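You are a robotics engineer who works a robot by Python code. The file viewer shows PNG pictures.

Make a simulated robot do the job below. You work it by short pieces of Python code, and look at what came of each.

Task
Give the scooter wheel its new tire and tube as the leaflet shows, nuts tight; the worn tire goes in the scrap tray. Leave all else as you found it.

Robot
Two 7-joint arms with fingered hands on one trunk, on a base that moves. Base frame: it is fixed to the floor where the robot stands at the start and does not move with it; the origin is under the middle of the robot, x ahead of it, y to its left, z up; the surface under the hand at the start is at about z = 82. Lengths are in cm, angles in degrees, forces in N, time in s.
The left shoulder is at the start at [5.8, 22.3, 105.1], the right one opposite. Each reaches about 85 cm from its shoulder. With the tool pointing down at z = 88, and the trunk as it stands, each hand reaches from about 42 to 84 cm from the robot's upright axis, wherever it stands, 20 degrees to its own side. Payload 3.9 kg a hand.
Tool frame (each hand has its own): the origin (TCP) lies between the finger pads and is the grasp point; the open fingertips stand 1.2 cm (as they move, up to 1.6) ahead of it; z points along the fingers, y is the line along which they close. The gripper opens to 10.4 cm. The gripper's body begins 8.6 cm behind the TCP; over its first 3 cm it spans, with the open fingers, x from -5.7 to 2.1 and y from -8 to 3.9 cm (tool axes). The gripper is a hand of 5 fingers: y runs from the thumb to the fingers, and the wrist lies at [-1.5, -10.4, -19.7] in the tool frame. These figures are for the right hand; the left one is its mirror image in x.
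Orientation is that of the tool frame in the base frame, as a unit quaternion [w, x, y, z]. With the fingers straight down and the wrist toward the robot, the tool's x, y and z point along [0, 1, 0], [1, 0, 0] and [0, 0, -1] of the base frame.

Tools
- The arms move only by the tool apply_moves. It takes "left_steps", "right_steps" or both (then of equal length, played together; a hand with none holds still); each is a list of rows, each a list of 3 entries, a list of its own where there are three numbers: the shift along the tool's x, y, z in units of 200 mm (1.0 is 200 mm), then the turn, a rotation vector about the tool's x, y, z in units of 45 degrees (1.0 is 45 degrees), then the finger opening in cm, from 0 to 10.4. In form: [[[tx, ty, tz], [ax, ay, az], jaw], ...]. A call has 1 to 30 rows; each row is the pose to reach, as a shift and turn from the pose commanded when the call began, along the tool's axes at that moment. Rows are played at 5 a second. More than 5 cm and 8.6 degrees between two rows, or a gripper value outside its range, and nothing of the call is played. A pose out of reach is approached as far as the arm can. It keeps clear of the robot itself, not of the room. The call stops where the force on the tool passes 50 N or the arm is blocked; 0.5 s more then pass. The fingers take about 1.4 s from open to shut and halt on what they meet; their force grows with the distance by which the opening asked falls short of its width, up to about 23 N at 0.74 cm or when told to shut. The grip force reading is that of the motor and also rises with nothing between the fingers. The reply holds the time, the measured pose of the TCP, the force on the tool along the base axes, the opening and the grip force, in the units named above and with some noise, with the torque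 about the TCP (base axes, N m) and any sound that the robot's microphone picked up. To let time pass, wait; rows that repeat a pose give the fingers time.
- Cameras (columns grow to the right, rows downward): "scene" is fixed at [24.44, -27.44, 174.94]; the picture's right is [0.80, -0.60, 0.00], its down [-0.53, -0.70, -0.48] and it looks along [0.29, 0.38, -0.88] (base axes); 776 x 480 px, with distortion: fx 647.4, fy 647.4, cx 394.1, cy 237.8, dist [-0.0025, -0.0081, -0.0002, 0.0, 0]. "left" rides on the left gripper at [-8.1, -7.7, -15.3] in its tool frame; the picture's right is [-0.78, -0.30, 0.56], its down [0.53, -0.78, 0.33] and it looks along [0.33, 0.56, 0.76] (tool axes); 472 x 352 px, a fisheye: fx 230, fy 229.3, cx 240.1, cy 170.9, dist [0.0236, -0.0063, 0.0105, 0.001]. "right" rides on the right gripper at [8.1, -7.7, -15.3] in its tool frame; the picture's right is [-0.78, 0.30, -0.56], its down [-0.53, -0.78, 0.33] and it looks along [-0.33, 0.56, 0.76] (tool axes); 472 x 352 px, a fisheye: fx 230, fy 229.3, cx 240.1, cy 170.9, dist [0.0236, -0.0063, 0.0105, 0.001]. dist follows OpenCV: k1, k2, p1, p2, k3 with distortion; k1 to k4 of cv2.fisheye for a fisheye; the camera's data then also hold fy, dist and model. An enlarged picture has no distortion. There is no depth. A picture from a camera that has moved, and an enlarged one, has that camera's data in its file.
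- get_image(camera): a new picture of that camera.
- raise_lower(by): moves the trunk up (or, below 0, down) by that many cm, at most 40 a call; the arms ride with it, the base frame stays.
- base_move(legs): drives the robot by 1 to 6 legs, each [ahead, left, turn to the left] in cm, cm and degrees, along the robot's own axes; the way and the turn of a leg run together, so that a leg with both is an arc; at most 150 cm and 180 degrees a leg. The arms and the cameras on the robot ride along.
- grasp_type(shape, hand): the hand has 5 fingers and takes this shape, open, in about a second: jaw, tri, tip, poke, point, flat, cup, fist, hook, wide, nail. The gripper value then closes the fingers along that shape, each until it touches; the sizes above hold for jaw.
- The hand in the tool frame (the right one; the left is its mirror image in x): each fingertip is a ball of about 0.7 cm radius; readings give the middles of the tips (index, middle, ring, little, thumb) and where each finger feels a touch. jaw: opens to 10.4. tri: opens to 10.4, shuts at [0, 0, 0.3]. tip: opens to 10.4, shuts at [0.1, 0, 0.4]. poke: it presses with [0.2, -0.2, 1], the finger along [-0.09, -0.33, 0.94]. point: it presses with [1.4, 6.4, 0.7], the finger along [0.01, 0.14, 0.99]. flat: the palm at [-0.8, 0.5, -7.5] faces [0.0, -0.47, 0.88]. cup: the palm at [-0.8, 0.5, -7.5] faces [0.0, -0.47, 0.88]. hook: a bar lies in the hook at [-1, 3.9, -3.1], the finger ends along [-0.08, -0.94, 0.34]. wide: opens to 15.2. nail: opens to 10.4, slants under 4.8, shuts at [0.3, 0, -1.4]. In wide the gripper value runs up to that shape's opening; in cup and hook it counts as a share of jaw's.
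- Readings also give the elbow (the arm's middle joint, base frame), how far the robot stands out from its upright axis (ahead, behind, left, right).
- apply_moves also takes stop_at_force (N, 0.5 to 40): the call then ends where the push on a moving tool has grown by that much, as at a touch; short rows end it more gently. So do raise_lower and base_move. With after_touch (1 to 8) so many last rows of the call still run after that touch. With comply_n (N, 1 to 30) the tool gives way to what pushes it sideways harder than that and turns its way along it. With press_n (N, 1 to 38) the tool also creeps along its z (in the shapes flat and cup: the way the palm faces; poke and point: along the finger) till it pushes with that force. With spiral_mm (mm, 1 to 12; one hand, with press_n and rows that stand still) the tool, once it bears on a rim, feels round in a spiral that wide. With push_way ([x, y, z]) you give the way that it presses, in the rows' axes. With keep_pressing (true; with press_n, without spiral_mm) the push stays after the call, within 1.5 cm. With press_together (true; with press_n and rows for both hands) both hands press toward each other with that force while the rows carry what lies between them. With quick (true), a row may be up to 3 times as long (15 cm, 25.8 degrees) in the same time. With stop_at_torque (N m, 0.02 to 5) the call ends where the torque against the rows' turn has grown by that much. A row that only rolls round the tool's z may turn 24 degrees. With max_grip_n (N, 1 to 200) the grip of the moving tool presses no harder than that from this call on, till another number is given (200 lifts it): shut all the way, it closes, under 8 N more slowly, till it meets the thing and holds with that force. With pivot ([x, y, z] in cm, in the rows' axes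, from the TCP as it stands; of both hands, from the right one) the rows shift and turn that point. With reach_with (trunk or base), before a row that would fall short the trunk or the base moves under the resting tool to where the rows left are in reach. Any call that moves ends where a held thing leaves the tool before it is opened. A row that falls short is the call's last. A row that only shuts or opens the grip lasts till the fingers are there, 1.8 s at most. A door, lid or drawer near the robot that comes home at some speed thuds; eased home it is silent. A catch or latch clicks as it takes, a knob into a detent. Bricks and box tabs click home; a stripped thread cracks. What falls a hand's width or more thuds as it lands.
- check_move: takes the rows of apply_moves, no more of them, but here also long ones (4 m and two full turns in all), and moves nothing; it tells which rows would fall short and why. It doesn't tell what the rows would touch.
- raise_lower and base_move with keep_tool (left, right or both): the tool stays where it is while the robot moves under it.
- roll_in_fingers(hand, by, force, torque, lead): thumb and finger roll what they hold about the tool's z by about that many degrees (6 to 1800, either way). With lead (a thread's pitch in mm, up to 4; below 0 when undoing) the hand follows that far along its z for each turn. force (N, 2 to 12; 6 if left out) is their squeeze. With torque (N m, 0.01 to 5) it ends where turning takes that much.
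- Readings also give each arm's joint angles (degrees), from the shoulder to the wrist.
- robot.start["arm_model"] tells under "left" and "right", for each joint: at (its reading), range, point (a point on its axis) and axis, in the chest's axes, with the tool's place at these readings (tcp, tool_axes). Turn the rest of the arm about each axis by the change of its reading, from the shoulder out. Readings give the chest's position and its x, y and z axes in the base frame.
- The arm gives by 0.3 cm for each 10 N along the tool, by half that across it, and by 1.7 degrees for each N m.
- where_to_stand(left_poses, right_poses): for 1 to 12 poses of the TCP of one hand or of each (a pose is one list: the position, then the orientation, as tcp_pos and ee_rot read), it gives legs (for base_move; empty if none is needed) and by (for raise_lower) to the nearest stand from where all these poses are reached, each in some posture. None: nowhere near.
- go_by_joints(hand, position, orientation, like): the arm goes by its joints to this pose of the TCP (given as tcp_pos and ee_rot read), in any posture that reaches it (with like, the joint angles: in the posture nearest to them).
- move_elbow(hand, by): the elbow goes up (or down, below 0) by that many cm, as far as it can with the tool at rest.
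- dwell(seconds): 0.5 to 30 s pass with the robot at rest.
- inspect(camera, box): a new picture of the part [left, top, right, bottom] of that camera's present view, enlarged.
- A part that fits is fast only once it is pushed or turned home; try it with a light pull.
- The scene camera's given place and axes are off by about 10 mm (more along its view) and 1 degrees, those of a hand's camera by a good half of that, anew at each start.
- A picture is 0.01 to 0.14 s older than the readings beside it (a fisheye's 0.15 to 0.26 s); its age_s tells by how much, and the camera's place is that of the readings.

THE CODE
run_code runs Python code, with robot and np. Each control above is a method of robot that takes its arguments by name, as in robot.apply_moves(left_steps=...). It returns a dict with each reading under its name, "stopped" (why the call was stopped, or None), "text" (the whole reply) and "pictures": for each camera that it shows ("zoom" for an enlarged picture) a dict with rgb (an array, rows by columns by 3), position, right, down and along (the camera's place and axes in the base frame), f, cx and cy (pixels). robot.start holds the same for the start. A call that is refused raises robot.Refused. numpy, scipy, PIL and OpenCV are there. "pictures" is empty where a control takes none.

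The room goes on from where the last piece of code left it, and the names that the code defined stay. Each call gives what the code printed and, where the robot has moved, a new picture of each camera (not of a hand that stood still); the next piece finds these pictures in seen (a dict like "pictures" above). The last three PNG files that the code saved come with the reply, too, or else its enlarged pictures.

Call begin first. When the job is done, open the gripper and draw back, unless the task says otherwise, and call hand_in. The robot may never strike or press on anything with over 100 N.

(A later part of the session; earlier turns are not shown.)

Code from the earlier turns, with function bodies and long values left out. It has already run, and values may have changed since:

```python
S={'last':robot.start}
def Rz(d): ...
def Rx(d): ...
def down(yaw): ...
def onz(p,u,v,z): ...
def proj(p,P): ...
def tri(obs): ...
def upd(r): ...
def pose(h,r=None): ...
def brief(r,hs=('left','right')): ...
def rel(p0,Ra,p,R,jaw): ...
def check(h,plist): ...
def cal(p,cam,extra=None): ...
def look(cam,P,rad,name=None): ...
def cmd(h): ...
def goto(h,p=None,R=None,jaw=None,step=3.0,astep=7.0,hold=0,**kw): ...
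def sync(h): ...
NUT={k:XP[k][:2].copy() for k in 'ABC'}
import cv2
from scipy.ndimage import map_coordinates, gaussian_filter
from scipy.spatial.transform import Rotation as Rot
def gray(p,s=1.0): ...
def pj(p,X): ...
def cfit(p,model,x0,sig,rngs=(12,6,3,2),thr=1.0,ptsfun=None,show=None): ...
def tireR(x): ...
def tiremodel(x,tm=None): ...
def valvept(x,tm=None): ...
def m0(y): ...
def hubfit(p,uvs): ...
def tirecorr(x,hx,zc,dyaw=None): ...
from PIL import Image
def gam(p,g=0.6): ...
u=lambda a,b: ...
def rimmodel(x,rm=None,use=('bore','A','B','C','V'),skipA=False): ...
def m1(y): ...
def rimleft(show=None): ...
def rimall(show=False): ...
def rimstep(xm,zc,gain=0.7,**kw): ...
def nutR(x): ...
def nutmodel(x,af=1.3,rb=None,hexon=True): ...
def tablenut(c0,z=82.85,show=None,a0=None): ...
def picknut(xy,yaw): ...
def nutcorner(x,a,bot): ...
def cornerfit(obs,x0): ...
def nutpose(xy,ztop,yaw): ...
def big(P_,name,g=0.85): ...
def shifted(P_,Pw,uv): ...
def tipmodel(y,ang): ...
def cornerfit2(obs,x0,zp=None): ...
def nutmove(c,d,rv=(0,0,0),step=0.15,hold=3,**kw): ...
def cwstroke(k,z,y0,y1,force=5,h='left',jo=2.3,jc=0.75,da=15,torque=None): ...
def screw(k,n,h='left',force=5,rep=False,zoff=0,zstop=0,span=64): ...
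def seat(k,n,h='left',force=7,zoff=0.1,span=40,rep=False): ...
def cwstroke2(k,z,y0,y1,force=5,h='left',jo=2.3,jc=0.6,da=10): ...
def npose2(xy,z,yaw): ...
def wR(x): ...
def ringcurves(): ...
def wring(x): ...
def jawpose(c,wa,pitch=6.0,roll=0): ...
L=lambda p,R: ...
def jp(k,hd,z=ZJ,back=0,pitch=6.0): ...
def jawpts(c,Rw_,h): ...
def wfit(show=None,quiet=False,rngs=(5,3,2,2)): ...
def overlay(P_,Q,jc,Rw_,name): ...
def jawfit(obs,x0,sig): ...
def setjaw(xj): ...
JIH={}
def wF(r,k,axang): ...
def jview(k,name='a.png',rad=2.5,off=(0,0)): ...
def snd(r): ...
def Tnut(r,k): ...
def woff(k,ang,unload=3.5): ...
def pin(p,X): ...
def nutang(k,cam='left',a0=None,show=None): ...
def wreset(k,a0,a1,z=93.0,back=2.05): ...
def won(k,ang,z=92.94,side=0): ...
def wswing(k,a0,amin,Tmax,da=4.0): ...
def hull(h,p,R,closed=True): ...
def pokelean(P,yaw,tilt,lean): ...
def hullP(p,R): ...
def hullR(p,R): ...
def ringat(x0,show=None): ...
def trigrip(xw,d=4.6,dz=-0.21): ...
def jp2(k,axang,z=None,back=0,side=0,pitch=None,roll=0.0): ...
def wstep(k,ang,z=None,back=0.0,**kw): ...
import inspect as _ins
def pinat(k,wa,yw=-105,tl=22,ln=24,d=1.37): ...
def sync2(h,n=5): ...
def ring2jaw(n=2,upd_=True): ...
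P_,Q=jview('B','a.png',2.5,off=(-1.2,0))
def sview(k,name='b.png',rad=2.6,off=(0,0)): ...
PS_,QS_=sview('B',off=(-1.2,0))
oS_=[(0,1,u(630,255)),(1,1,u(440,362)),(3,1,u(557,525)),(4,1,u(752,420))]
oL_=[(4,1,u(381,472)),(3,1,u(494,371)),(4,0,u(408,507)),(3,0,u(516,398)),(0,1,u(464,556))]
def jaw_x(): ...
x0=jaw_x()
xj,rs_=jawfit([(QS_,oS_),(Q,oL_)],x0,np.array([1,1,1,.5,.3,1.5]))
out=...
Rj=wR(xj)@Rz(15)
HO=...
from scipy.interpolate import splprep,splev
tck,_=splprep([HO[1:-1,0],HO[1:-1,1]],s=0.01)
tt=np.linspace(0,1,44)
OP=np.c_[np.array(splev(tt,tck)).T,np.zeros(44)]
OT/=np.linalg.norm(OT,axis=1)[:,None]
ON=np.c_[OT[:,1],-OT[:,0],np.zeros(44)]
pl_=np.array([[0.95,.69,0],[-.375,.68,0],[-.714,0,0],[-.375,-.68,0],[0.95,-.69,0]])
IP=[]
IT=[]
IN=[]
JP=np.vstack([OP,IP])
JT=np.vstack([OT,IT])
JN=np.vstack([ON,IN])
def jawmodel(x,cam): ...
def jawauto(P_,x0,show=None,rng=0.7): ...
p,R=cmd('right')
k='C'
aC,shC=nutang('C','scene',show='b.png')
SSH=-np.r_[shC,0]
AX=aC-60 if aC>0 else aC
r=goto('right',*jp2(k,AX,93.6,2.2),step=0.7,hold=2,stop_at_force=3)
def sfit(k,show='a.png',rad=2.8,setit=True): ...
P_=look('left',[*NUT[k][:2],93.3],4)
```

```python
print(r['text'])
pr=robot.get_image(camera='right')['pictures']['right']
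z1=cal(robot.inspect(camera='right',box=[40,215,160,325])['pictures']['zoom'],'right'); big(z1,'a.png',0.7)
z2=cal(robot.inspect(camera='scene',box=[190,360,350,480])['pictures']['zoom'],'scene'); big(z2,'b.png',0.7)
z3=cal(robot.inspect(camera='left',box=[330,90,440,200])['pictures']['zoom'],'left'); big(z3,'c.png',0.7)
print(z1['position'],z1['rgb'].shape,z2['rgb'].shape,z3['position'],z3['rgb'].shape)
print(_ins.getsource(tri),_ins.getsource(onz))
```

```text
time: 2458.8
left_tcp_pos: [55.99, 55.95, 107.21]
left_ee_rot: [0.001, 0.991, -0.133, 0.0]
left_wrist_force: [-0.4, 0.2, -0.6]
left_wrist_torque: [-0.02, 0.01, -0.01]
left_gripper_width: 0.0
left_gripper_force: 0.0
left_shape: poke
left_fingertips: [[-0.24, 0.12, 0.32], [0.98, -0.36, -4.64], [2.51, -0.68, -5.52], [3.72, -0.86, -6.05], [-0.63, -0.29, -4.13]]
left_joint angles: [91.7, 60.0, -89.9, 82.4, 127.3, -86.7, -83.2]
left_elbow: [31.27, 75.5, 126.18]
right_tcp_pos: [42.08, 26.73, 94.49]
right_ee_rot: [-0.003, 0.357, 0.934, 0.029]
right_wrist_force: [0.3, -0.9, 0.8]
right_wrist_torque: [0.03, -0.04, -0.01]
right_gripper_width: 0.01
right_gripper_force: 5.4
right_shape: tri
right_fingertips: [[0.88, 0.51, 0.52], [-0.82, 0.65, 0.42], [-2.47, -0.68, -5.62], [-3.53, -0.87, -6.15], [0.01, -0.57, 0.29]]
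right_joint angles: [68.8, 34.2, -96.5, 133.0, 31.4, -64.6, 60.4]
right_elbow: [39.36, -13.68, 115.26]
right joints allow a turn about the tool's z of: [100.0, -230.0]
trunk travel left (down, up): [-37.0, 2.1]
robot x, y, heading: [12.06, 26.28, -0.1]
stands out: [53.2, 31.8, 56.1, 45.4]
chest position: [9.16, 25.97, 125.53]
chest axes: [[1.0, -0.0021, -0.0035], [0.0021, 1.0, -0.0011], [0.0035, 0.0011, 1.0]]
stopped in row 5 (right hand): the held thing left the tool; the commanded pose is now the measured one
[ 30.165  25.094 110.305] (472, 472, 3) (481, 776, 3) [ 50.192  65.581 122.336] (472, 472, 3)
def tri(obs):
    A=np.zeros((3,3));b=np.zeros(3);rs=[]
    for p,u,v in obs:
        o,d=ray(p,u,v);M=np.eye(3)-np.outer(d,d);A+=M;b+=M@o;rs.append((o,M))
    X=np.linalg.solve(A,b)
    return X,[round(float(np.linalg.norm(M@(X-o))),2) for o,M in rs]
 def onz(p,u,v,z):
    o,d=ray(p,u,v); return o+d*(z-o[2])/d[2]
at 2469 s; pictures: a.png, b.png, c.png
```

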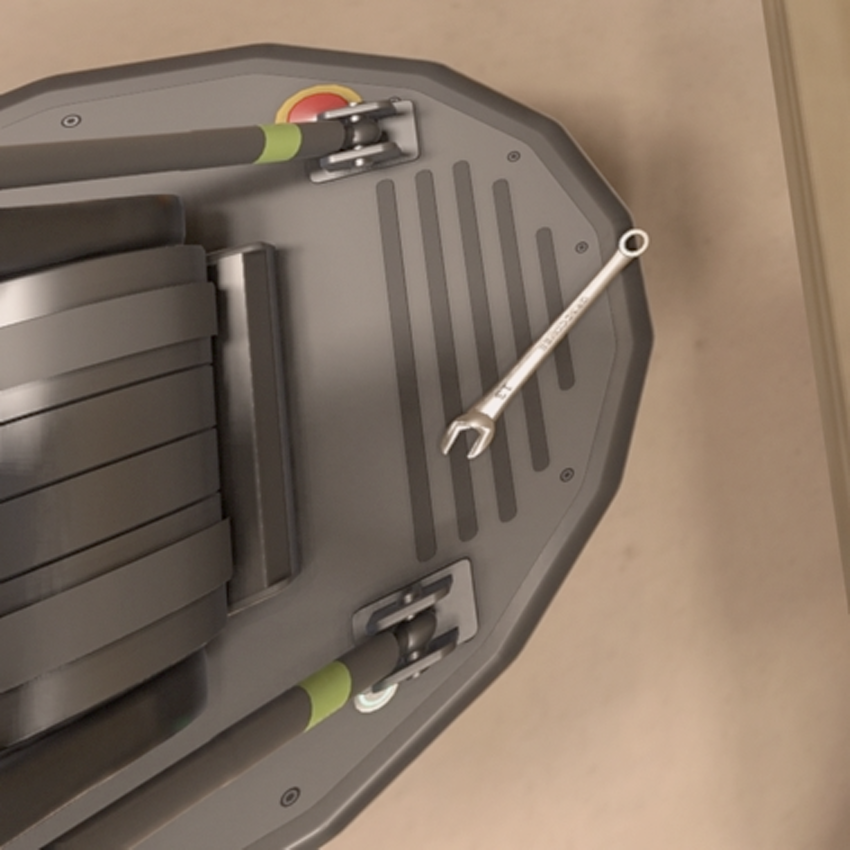

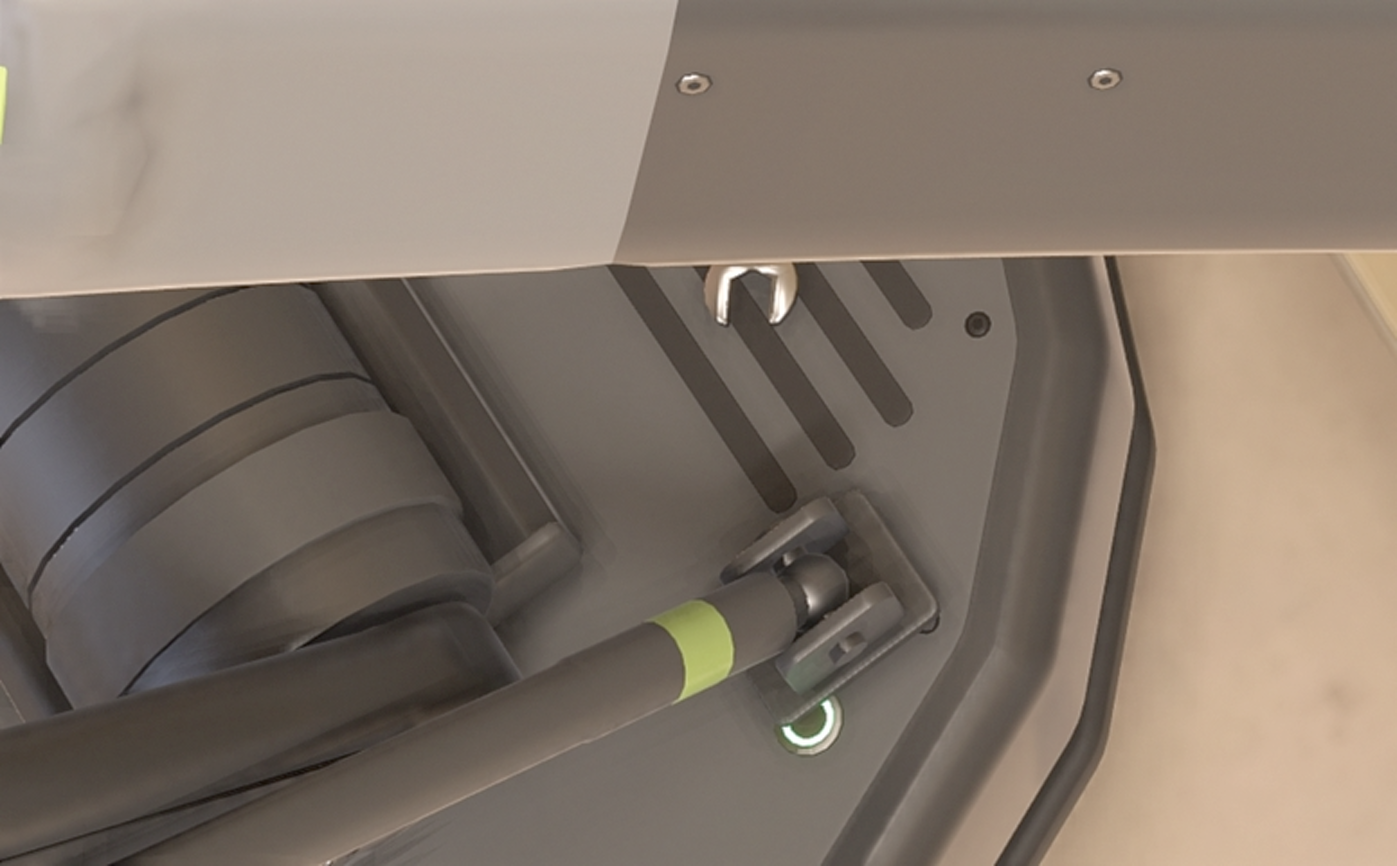

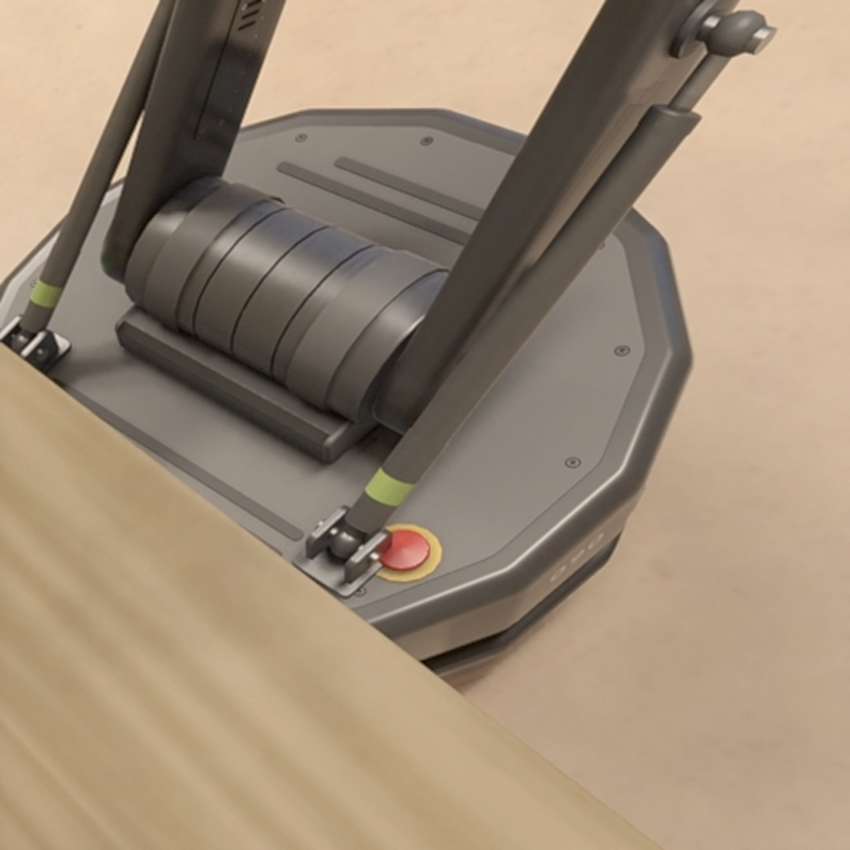

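```python
Xj,res_=tri([(z1,*u(467,437)),(z2,*u(750,296))]); print('jaw',Xj,res_)
for z in (Xj[2]-2,Xj[2],Xj[2]+2):
    a=onz(z1,*u(467,437),z); b=onz(z1,*u(633,243),z); print(z,a,b,np.linalg.norm(a-b))
Xb,res_=tri([(z1,*u(566,475)),(z2,*u(978,324))]); print('screw',Xb,res_)
for nm,q in (('edge',(652,340)),('edge2',(618,492)),('edge3',(633,225)),('strutR',(412,635)),('strutL',(365,133)),('drum',(290,420))):
    print(nm,onz(z1,*u(*q),Xb[2]))
def q4(R): return list(np.roll(Rot.from_matrix(R).as_quat(),1))
Wc=(onz(z1,*u(467,437),Xj[2])+onz(z1,*u(633,243),Xj[2]))/2; print('mid',Wc)
pr0_,Rr0_=pose('right')
for yw in (-45,135):
    for z in (60,45,35,Wc[2]):
        rr_=robot.check_move(right_steps=[rel(pr0_,Rr0_,np.r_[Wc[:2],z],down(yw),3)]); print(yw,z,rr_['text'].split('\n')[0])
```

```text
jaw [25.34  19.19  24.459] [0.04, 0.04]
22.458993623825958 [25.267 19.046 22.459] [37.375 28.733 22.459] 15.506529464348928
24.458993623825958 [25.378 19.184 24.459] [37.211 28.651 24.459] 15.153490095135245
26.458993623825958 [25.49  19.321 26.459] [37.046 28.568 26.459] 14.80045072592156
screw [30.619 13.907 24.573] [0.04, 0.04]
edge [37.308 20.706 24.573]
edge2 [33.493 11.178 24.573]
edge3 [37.424 30.077 24.573]
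strutR [21.484  8.799 24.573]
strutL [21.8   42.784 24.573]
drum [16.742 24.594 24.573]
mid [31.294 23.917 24.459]
-45 60 every row is in reach
-45 45 right hand would fall short: row 1 (row 1: the arm would meet the robot's body; short by 6.4 cm and 11.0 degrees; the last pose is in reach with the trunk moved by -10.0 cm; with reach_with the robot looks for a place from which the rows are in reach)
-45 35 right hand would fall short: row 1 (row 1: the arm would meet the robot's body; short by 15.1 cm and 24.0 degrees; the last pose is in reach with the trunk moved by -20.0 cm; with reach_with the robot looks for a place from which the rows are in reach)
-45 24.45899362382596 right hand would fall short: row 1 (row 1: the arm would meet the robot's body; short by 24.8 cm and 33.0 degrees; no clear posture reaches the last pose from here; it does with the base -10.0 cm ahead and 0.0 to the left and the trunk moved by -30.0; with reach_with the robot looks for a place from which the rows are in reach)
135 60 every row is in reach
135 45 right hand would fall short: row 1 (row 1: joint 3 at its end (1 is at the shoulder); short by 5.3 cm and 9.0 degrees; the last pose is in reach with the trunk moved by -10.0 cm; with reach_with the robot looks for a place from which the rows are in reach)
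135 35 right hand would fall short: row 1 (row 1: joint 3 at its end (1 is at the shoulder); short by 15.2 cm and 22.0 degrees; the last pose is in reach with the trunk moved by -20.0 cm; with reach_with the robot looks for a place from which the rows are in reach)
135 24.45899362382596 right hand would fall short: row 1 (row 1: the arm is stretched; short by 25.6 cm and 31.0 degrees; no clear posture reaches the last pose from here; it does with the base -10.0 cm ahead and 0.0 to the left and the trunk moved by -30.0; with reach_with the robot looks for a place from which the rows are in reach)
at 2473 s; pictures: scene
```

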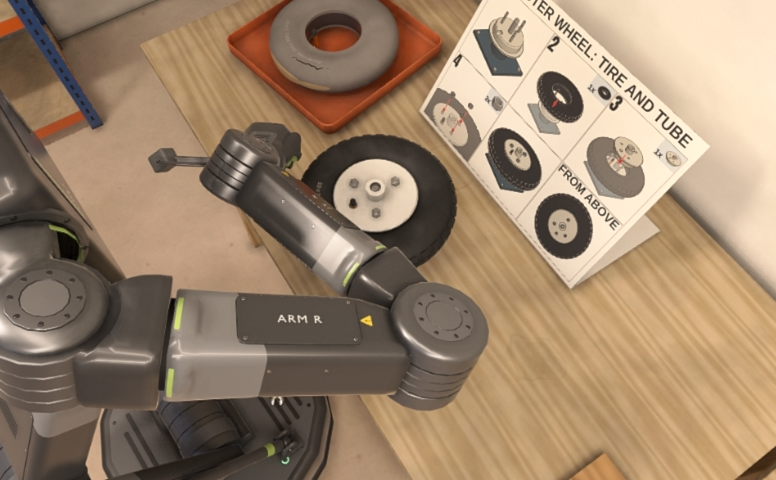

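```python
def wts(h,p,R):
    try:
        rr_=robot.where_to_stand(**{h+'_poses':[list(map(float,p))+[float(a) for a in q4(R)]]})
    except Exception as ex: return 'ERR '+str(ex)[:200]
    return rr_['text'].replace('\n',' | ')[:260]
B0=np.array([12.06,26.28,0])
print('floor',wts('right',[-30,0,0.8],down(180)))
print('floor',wts('right',B0+[42,-10,0.8],down(0)))
print('floor',wts('right',B0+[42,-10,5],down(0)))
print('floor',wts('right',B0+[42,-10,10],down(0)))
for h_ in ('right','left'):
  for yw in (-51,129):
    for d in (0,2,4.5,7.5):
        p=B0+[25.1,2.4,24.9]-d*np.array([.781,.625,0])
        print(h_,yw,d,wts(h_,p,down(yw)))
```

```text
floor legs: None | by: None
floor legs: None | by: None
floor legs: None | by: None
floor legs: None | by: None
right -51 0 legs: [[0.0, 22.5, 0.0]] | by: -30.0
right -51 2 legs: [[0.0, 22.5, 0.0]] | by: -30.0
right -51 4.5 legs: [[-7.5, 15.0, 0.0]] | by: -30.0
right -51 7.5 legs: [[-7.5, 15.0, 0.0]] | by: -30.0
right 129 0 legs: [[7.5, 30.0, 0.0]] | by: -30.0
right 129 2 legs: [[0.0, 22.5, 0.0], [0.0, 0.0, 15.0]] | by: -30.0
right 129 4.5 legs: [[-7.5, 0.0, 0.0], [0.0, 0.0, 30.0]] | by: -30.0
right 129 7.5 legs: [[0.0, 22.5, 0.0]] | by: -30.0
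left -51 0 legs: [[-7.5, -7.5, 0.0]] | by: -30.0
left -51 2 legs: [[-7.5, -7.5, 0.0]] | by: -30.0
left -51 4.5 legs: [[-7.5, -7.5, 0.0]] | by: -30.0
left -51 7.5 legs: [[-7.5, -15.0, 0.0]] | by: -30.0
left 129 0 legs: [[0.0, -15.0, 0.0], [0.0, 0.0, -15.0]] | by: -30.0
left 129 2 legs: [[0.0, -15.0, 0.0], [0.0, 0.0, -15.0]] | by: -30.0
left 129 4.5 legs: [[0.0, -22.5, 0.0]] | by: -30.0
left 129 7.5 legs: [[0.0, -22.5, 0.0]] | by: -30.0
at 2479 s; pictures: scene
```

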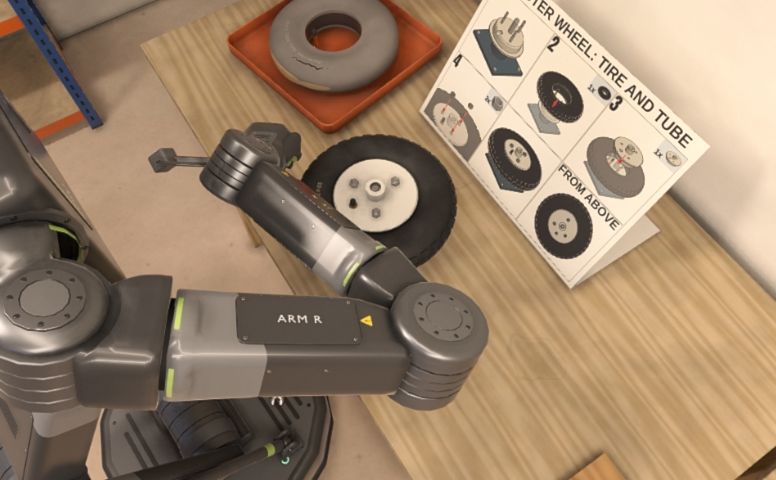

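```python
def chk(h,p,R,jaw=3):
    p0,Ra=pose(h)
    t=robot.check_move(**{h+'_steps':[rel(p0,Ra,np.array(p,float),R,jaw)]})['text'].split('\n')[0]
    if 'every row' in t: return 'OK'
    if 'last pose is in reach with the trunk' in t: return 'T'+t.split('trunk moved by')[1].split('cm')[0].strip()
    if 'another posture' in t: return 'P'
    if 'it does with the base' in t: return 'x(base'+t.split('it does with the base')[1].split(';')[0].replace(' cm ahead and','').replace(' to the left and the trunk moved by','')+')'
    return 'x '+t[40:200]
for d in (0,3,7.5):
    for yw in (-51,129):
        print(d,yw,[(z,chk('right',B0+[25.1,2.4,z]-d*np.array([.781,.625,0]),down(yw))) for z in (32,30,28,26.5,25)])
```

```text
0 -51 [(32, 'T-25.0'), (30, 'T-30.0'), (28, 'T-30.0'), (26.5, 'T-30.0'), (25, 'x(base -7.1 7.1 -30.0)')]
0 129 [(32, 'T-25.0'), (30, 'T-25.0'), (28, 'T-30.0'), (26.5, 'T-30.0'), (25, 'x(base -7.1 7.1 -30.0)')]
3 -51 [(32, 'T-25.0'), (30, 'T-25.0'), (28, 'T-30.0'), (26.5, 'T-30.0'), (25, 'x(base -7.1 7.1 -30.0)')]
3 129 [(32, 'T-25.0'), (30, 'T-25.0'), (28, 'T-25.0'), (26.5, 'T-30.0'), (25, 'x(base -7.1 7.1 -30.0)')]
7.5 -51 [(32, 'T-25.0'), (30, 'T-25.0'), (28, 'T-25.0'), (26.5, 'T-30.0'), (25, 'x(base -10.0 0.0 -30.0)')]
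7.5 129 [(32, 'T-20.0'), (30, 'T-25.0'), (28, 'T-25.0'), (26.5, 'T-25.0'), (25, 'x(base -10.0 0.0 -30.0)')]
at 2488 s; pictures: scene
```

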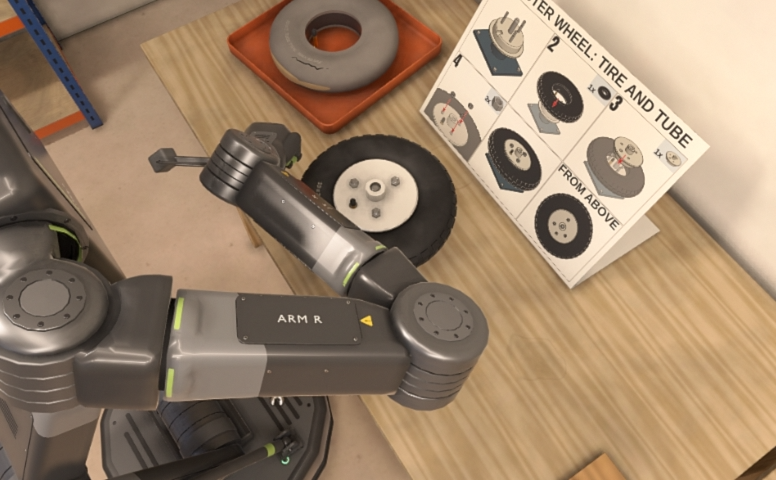

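```python
sync('right'); p,R=cmd('right')
r=goto('right',p+[0,0,4],R,hold=1)
def basepose(r=None):
    r=r or S['last']; return np.array(r['robot x, y, heading'])
def wbase(name='a.png',rad=16):
    b=basepose(); c=np.r_[b[:2],0]+Rz(b[2])@np.array([19.3,-2.4,24.5])
    P_=look('right',c,rad); big(P_,name,0.7); return P_
W0_=wbase('a.png')
r=upd(robot.base_move(legs=[[-2,0,0]],stop_at_force=10)); print(basepose(),r['stopped'],snd(r))
W1_=wbase('b.png')
lo,hi=25,26.5
for i in range(4):
    m_=(lo+hi)/2; t_=chk('right',np.r_[basepose()[:2],0]+[25.1,2.4,m_]-7.5*np.array([.781,.625,0]),down(-51)); print(m_,t_)
    if t_[0]=='T': hi=m_
    else: lo=m_
```

```text
[10.18 25.71 -0.2 ] None []
25.75 x(base -7.1 7.1 -30.0)
26.125 x(base -7.1 7.1 -30.0)
26.3125 x(base -7.1 7.1 -30.0)
26.40625 x(base 7.1 7.1 -30.0)
at 2496 s; pictures: scene, right, left, a.png, b.png
```

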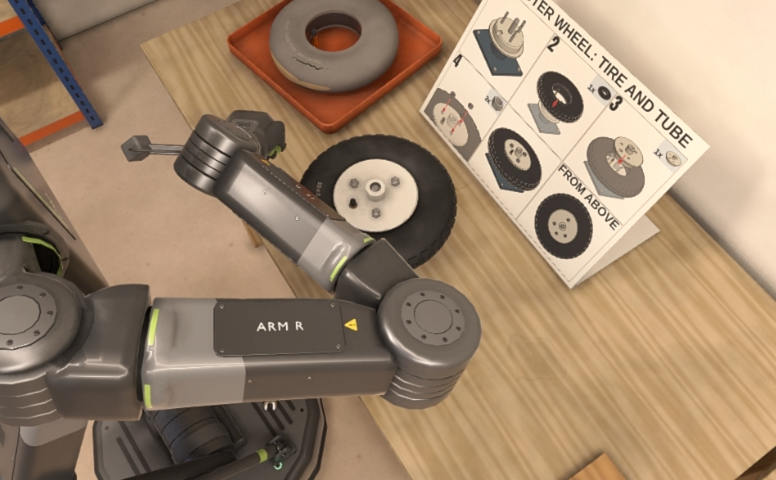

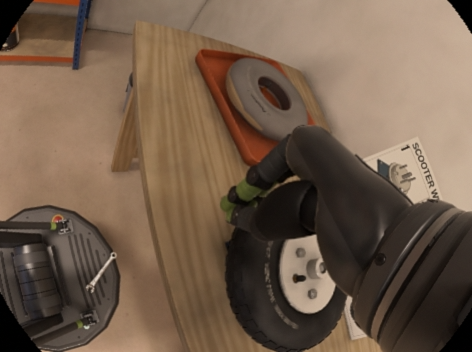

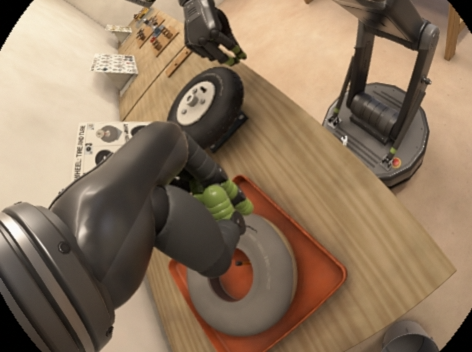

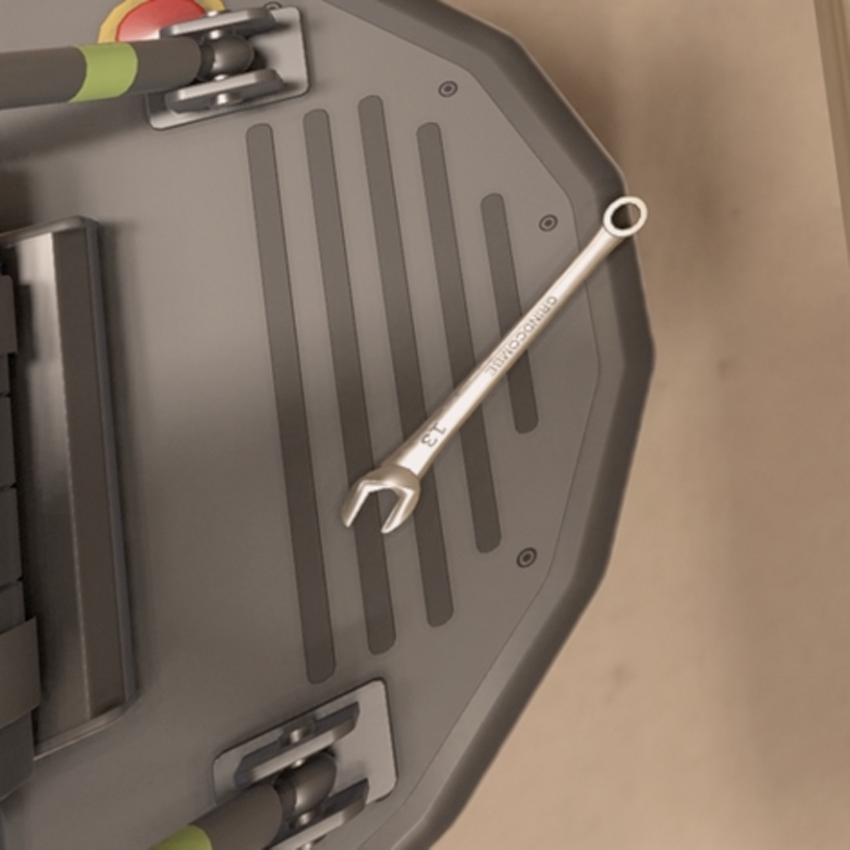

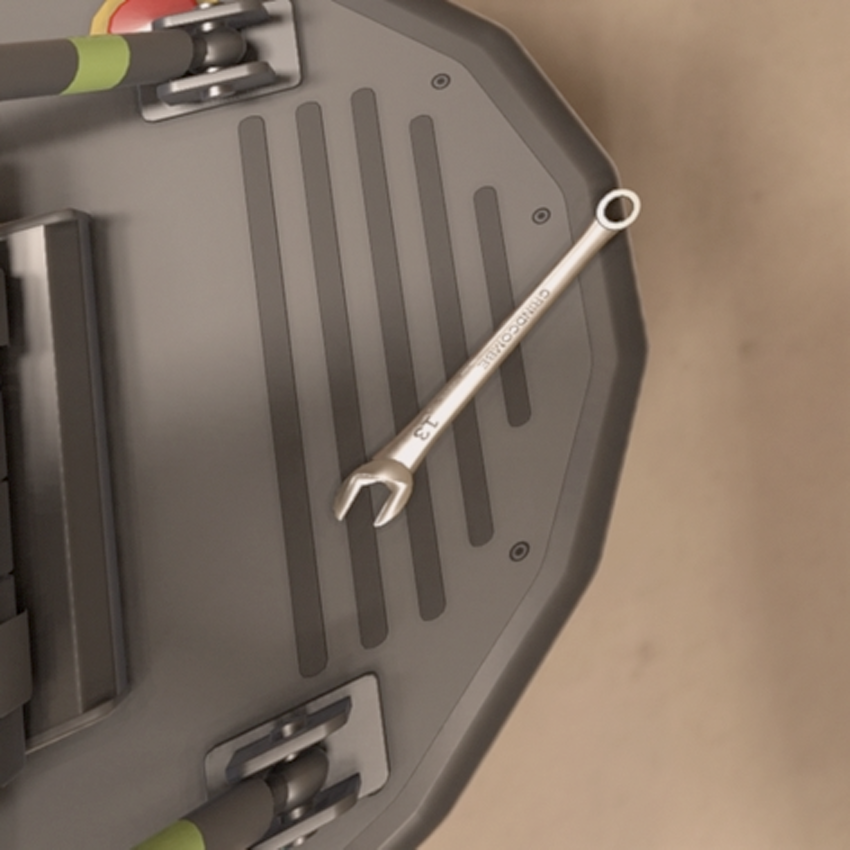

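```python
sync('left'); p,R=cmd('left')
r=goto('left',p+[-4,0,3],down(-140),hold=1); brief(r,('left',))
pl=robot.get_image(camera='left')['pictures']['left']
Image.fromarray(cv2.resize(pl['rgb'],None,fx=2.2,fy=2.2,interpolation=cv2.INTER_CUBIC)).save('a.png')
im=pl['rgb'].copy(); im=cv2.resize(im,None,fx=2.2,fy=2.2,interpolation=cv2.INTER_CUBIC)
for xx_ in (-35,):
    for rr_ in (26,45):
        c_=np.array([[xx_+rr_*np.cos(t),25.7+rr_*np.sin(t),0] for t in np.linspace(0,2*np.pi,60)])
        uv=np.array([proj(pl,q) for q in c_]).reshape(-1,2)
        cv2.polylines(im,[np.round(uv*2.2).astype(np.int32)],False,(255,0,0),1)
Image.fromarray(im).save('a.png')
```

```text
left pos [ 50.03  56.1  110.11] z [-0.001  0.003 -1.   ] yaw -140.2 F [-0.3, -0.6, 0.3] T [0.02, 0.01, 0.0] w 0.0 gf 0.1 J [93.1, 55.4, -86.6, 83.3, 126.7, -108.1, -104.2]
t 2500.3 stopped None []
at 2501 s; pictures: scene, left, a.png
```

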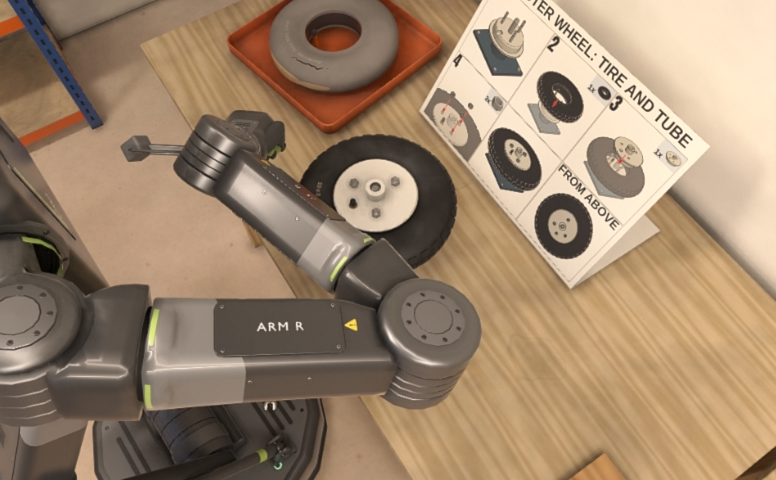

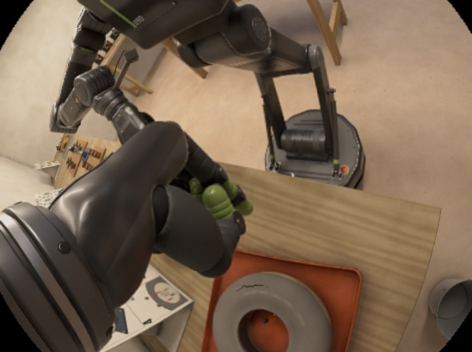

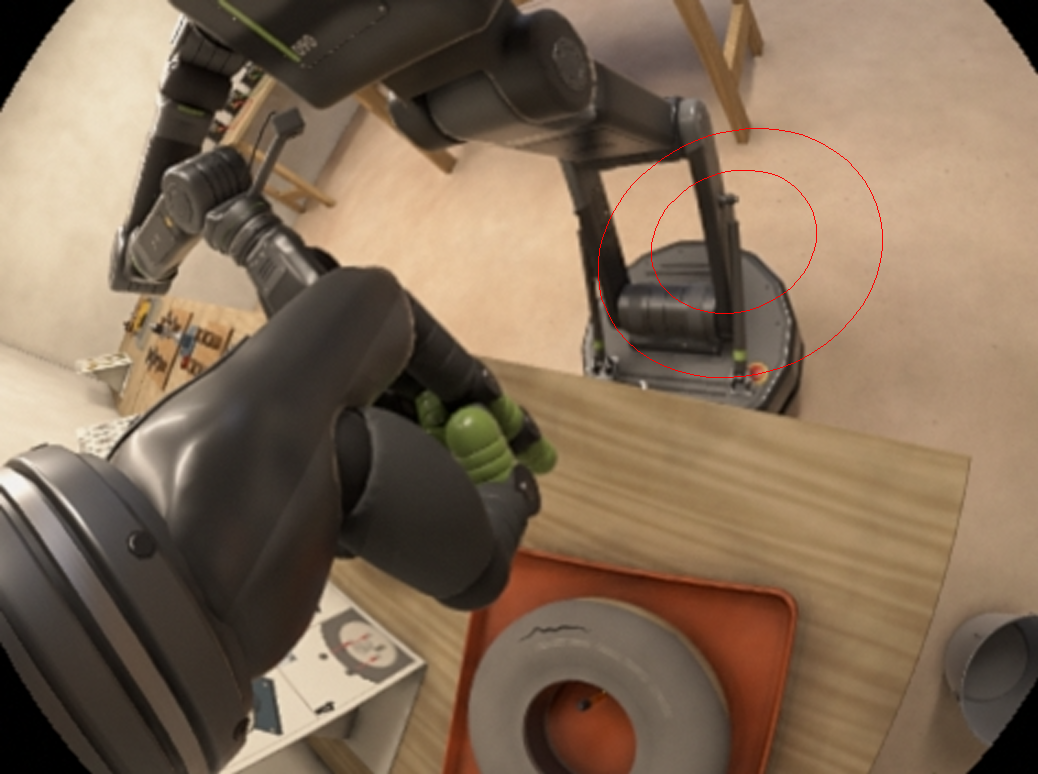

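```python
for nm,q in (('leg',(742,140)),('leg back',(757,52)),('leg2',(447,172)),('leg3',(330,205)),('bin',(990,700))):
    print(nm,onz(pl,q[0]/2.2,q[1]/2.2,0))
ps=robot.get_image(camera='scene')['pictures']['scene']
print('shelf foot',onz(ps,97,127,0),onz(ps,20,147,0))
print(robot.start['stands out'],robot.start['chest position'],robot.start['trunk travel left (down, up)'])
sync('left'); p,R=cmd('left')
r=goto('left',p+[0,0,0],down(-125)@Rx(-30),hold=1); brief(r,('left',))
pl2=robot.get_image(camera='left')['pictures']['left']
Image.fromarray(cv2.resize(pl2['rgb'],None,fx=2.2,fy=2.2,interpolation=cv2.INTER_CUBIC)).save('a.png')
```

```text
leg [-74.473  26.255   0.   ]
leg back [-123.394   30.148    0.   ]
leg2 [ -86.421 -120.577    0.   ]
leg3 [ -88.959 -239.798   -0.   ]
bin [ 74.725 110.563   0.   ]
shelf foot [ 26.903 142.836   0.   ] [  2.809 150.622   0.   ]
[61.7, 42.3, 53.8, 47.1] [2.08, 0.02, 105.71] [-17.5, 21.6]
left pos [ 50.01  56.09 110.15] z [-0.281 -0.408 -0.869] yaw -125.1 F [0.4, -0.3, -0.2] T [-0.03, 0.03, 0.03] w 0.0 gf 0.0 J [84.8, 54.7, -87.2, 64.1, 151.3, -111.8, -103.6]
t 2505.1 stopped None []
at 2506 s; pictures: scene, left, a.png
```

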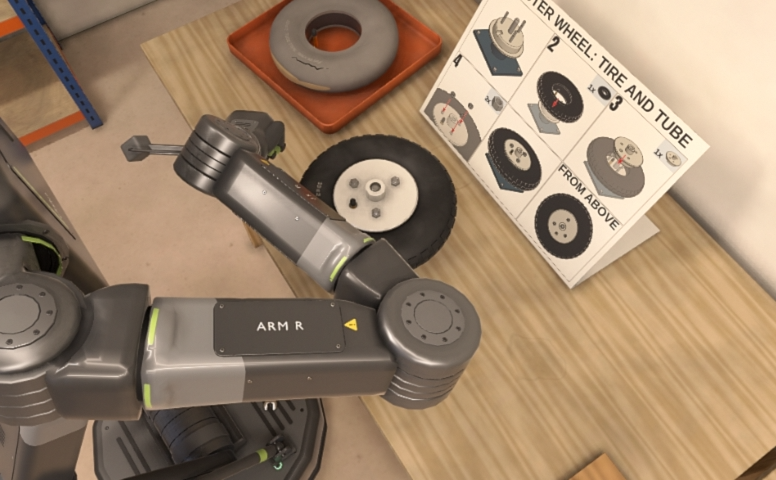

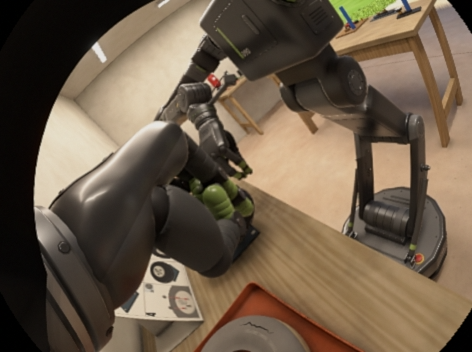

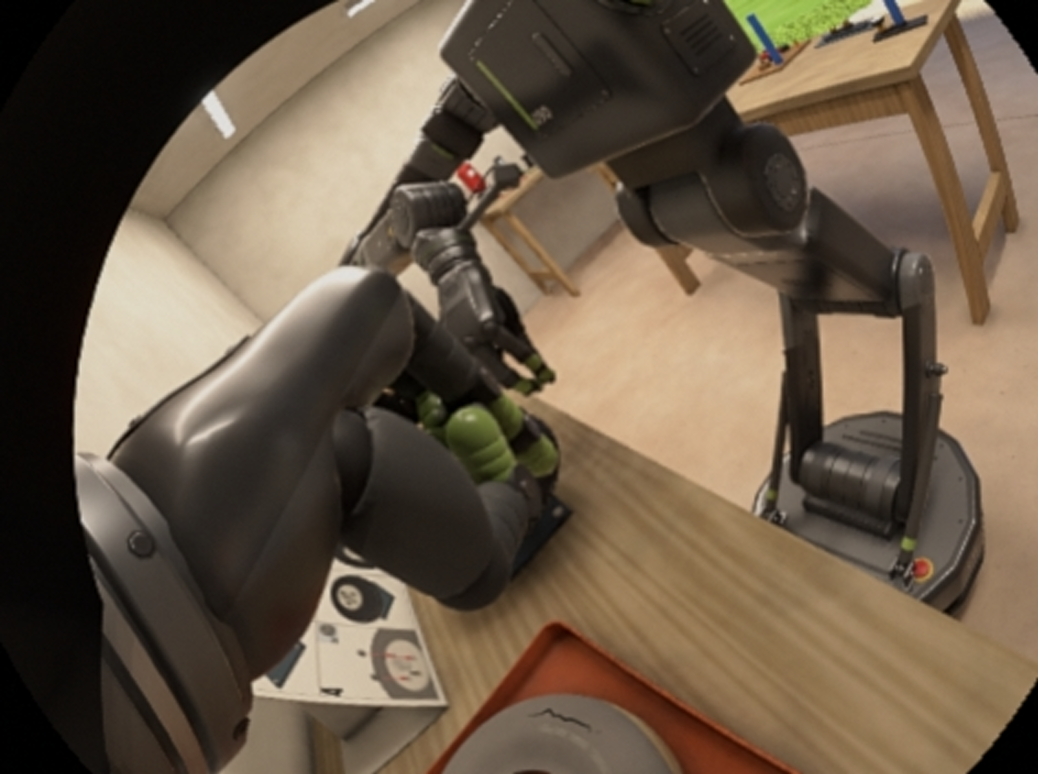

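```python
print('table edge',onz(ps,141,44,82),onz(ps,260,235,82),onz(ps,400,460,82))
r=goto('left',[44,60,108],down(-60),hold=1); brief(r,('left',))
r=upd(robot.base_move(legs=[[-20,0,0]],stop_at_force=10)); print(basepose(),r['stopped'],snd(r))
sync('left'); sync('right')
W2_=wbase('a.png')
brief(r); print(r['stands out'],r['right_elbow'],r['left_elbow'])
```

```text
table edge [41.285 76.699 82.   ] [37.565 26.318 82.   ] [ 34.426 -15.577  82.   ]
left pos [ 44.03  60.09 107.87] z [ 0.007 -0.002 -1.   ] yaw -60.1 F [-0.6, -0.2, 0.5] T [-0.01, 0.01, 0.04] w 0.0 gf 0.0 J [87.9, 92.4, -84.1, 117.8, 114.3, -62.9, -39.5]
t 2510.9 stopped None []
[-9.98 26.01 -0.3 ] None []
left pos [ 23.91  60.02 107.85] z [ 0.009 -0.004 -1.   ] yaw -60.1 F [-0.6, -0.9, 0.3] T [0.02, 0.01, -0.03] w 0.0 gf 0.0 J [87.9, 92.4, -84.1, 117.8, 114.3, -62.9, -39.6]
right pos [19.87 26.77 98.49] z [ 0.017  0.056 -0.998] yaw 48.0 F [-0.5, 0.1, -1.1] T [0.01, -0.02, 0.03] w 0.01 gf 10.5 J [73.2, 34.1, -92.6, 135.9, 38.4, -67.9, 60.3]
t 2515.6 stopped None []
[40.3, 31.9, 61.7, 45.1] [18.08, -13.34, 117.45] [-8.34, 80.94, 125.8]
at 2517 s; pictures: scene, right, left, a.png
```

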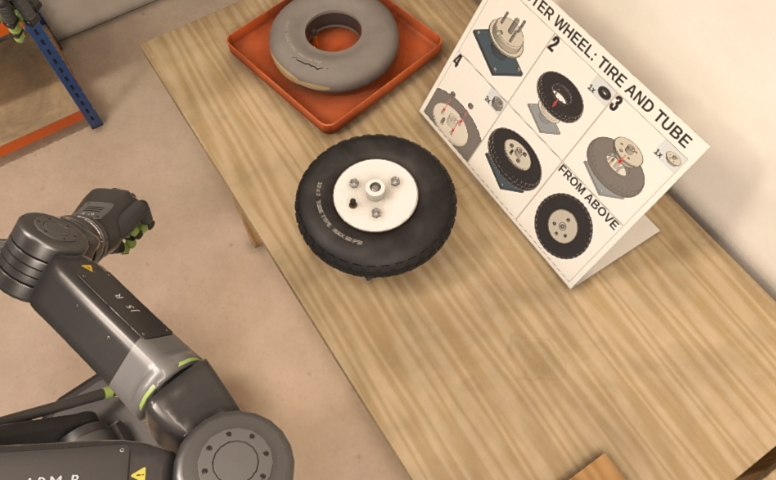

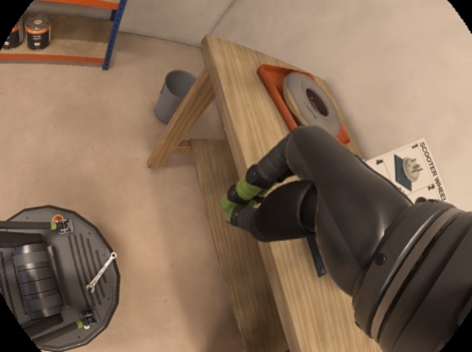

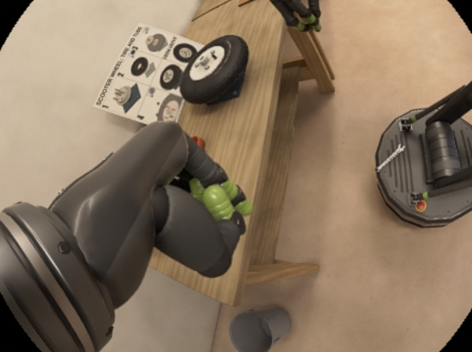

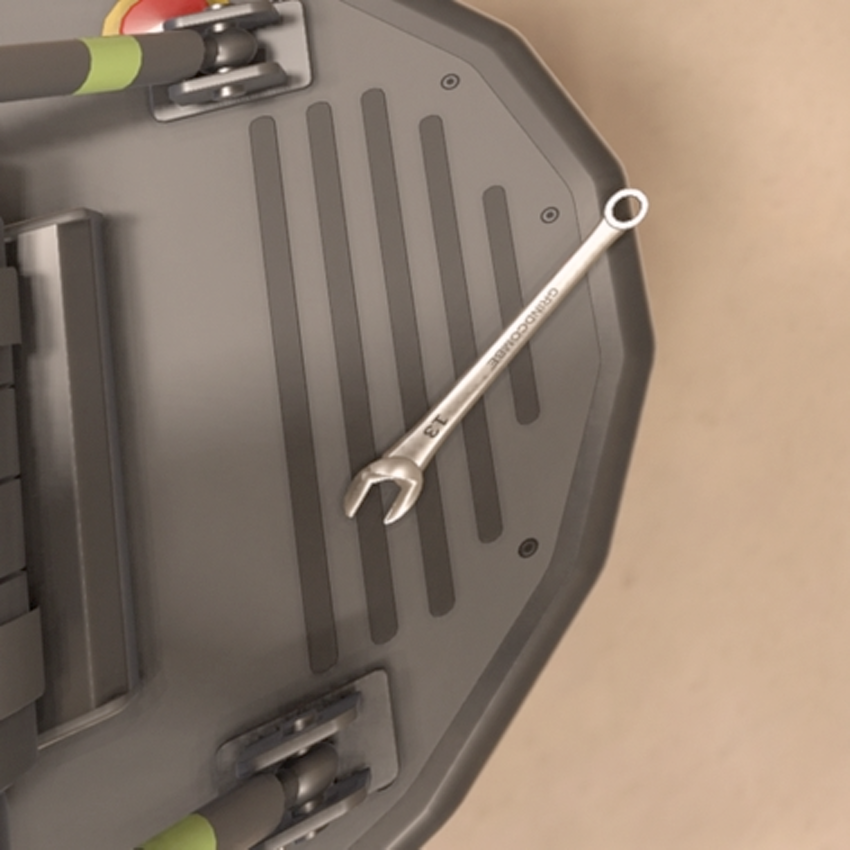

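```python
check('right',[([20,18,88],down(10)),([20,16,78],down(-30))]); check('left',[([20,58,95],down(-45)),([20,56,82],down(-30))])
r=goto('right',[20,18,88],down(10)); r=goto('right',[20,16,78],down(-30),hold=1,stop_at_force=None) if False else goto('right',[20,16,78],down(-30),hold=1)
r=goto('left',[20,58,95],down(-45)); r=goto('left',[20,56,82],down(-30),hold=1)
brief(r); print(r['stands out'],r['right_elbow'],r['left_elbow'])
r=upd(robot.raise_lower(by=-16,stop_at_force=10)); brief(r); print(r['stands out'],r['right_elbow'],r['left_elbow'],r['chest position'],r['chest axes'])
sync('left'); sync('right')
```

```text
every row is in reach
right fingertips at the last pose, as now bent (base frame): [[20.6, 16.7, 77.7], [20.1, 15.0, 77.6], [18.4, 14.1, 83.9], [17.7, 13.3, 84.5], [19.7, 16.2, 77.7]]
every row is in reach
left fingertips at the last pose, as now bent (base frame): [[20.0, 55.8, 81.7], [20.1, 57.0, 86.7], [20.7, 58.5, 87.5], [21.2, 59.6, 88.1], [19.4, 55.7, 86.1]]
left pos [20.01 56.18 81.79] z [ 0.002  0.001 -1.   ] yaw -29.9 F [-0.3, 0.2, -0.4] T [-0.05, -0.01, 0.01] w 0.0 gf 0.0 J [52.1, 81.1, -102.2, 120.8, 15.4, -22.7, 54.9]
right pos [19.89 15.96 78.16] z [-0.001 -0.003 -1.   ] yaw -29.7 F [-0.2, 0.1, 0.3] T [-0.01, -0.02, 0.01] w 0.01 gf 10.3 J [37.0, 28.2, -92.7, 114.6, 3.2, -103.5, 116.8]
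t 2527.7 stopped None []
[35.2, 31.9, 61.4, 42.0] [8.82, -10.63, 101.8] [-3.83, 80.35, 121.06]
left pos [20.12 56.24 66.01] z [ 0.003  0.002 -1.   ] yaw -29.9 F [0.7, -0.3, 0.5] T [0.01, 0.0, 0.0] w 0.0 gf 0.1 J [25.4, 85.1, -71.0, 125.7, 11.9, -23.8, 54.2]
right pos [20.01 15.83 62.32] z [-0.001 -0.003 -1.   ] yaw -29.7 F [-0.1, 0.1, -0.1] T [0.01, 0.02, -0.04] w 0.01 gf 10.0 J [4.1, 18.8, -54.5, 119.3, -28.5, -98.4, 80.9]
t 2538.4 stopped None []
[35.2, 41.2, 61.8, 38.4] [-5.99, -5.38, 77.71] [-3.52, 80.61, 104.94] [-9.65, 26.1, 109.38] [[0.9932, -0.0022, -0.1164], [0.0021, 1.0, -0.0015], [0.1164, 0.0012, 0.9932]]
at 2539 s; pictures: scene, right, left
```

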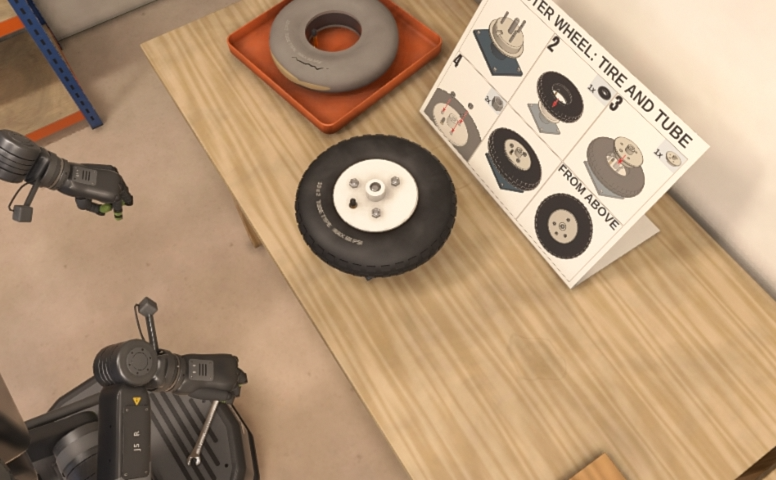

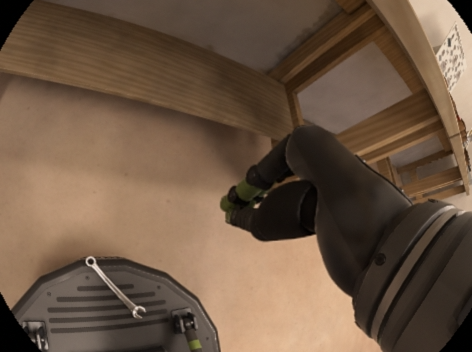

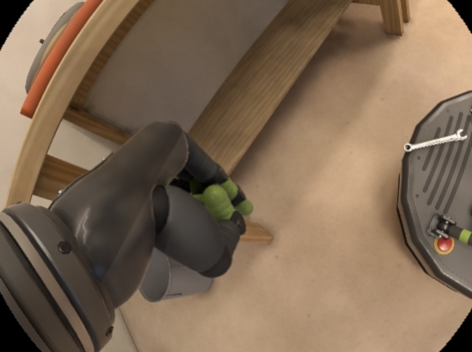

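```python
r=upd(robot.raise_lower(by=-14,stop_at_force=10)); brief(r); print(r['stands out'],r['right_elbow'],r['left_elbow'],r['chest position'],r['chest axes'],r['trunk travel left (down, up)'])
sync('left'); sync('right')
bp=basepose(); BO=np.r_[bp[:2],0]
WM=BO+Rz(bp[2])@np.array([19.3,-2.4,0]); print(WM)
for z in (40,32,28,27,26.5,26): print(z,chk('right',WM+[0,0,z],down(-51)),chk('left',WM+[0,0,z],down(-51)))
```

```text
left pos [20.23 56.18 51.97] z [ 0.002  0.001 -1.   ] yaw -29.9 F [0.7, 0.5, 0.2] T [0.01, -0.01, 0.0] w 0.0 gf 0.0 J [11.7, 96.1, -55.5, 136.2, -20.0, -25.6, 84.4]
right pos [20.02 15.83 48.15] z [-0.002 -0.001 -1.   ] yaw -29.7 F [-0.8, -0.1, -0.2] T [0.0, 0.0, -0.04] w 0.01 gf 9.7 J [7.4, 19.0, -56.8, 129.0, -39.0, -101.7, 78.9]
t 2550.9 stopped None []
[35.3, 45.4, 62.2, 38.7] [-4.88, -5.54, 61.43] [2.67, 80.96, 94.15] [-2.67, 25.93, 93.72] [[0.9353, -0.0025, -0.3539], [0.0021, 1.0, -0.0015], [0.3539, 0.0006, 0.9353]] [-7.1, 32.1]
[ 9.317 23.509  0.   ]
40 OK OK
32 OK OK
28 OK OK
27 OK OK
26.5 OK OK
26 x(base -7.1 7.1 to the left) x(base -7.1 7.1 to the left)
at 2554 s; pictures: scene, right, left
```

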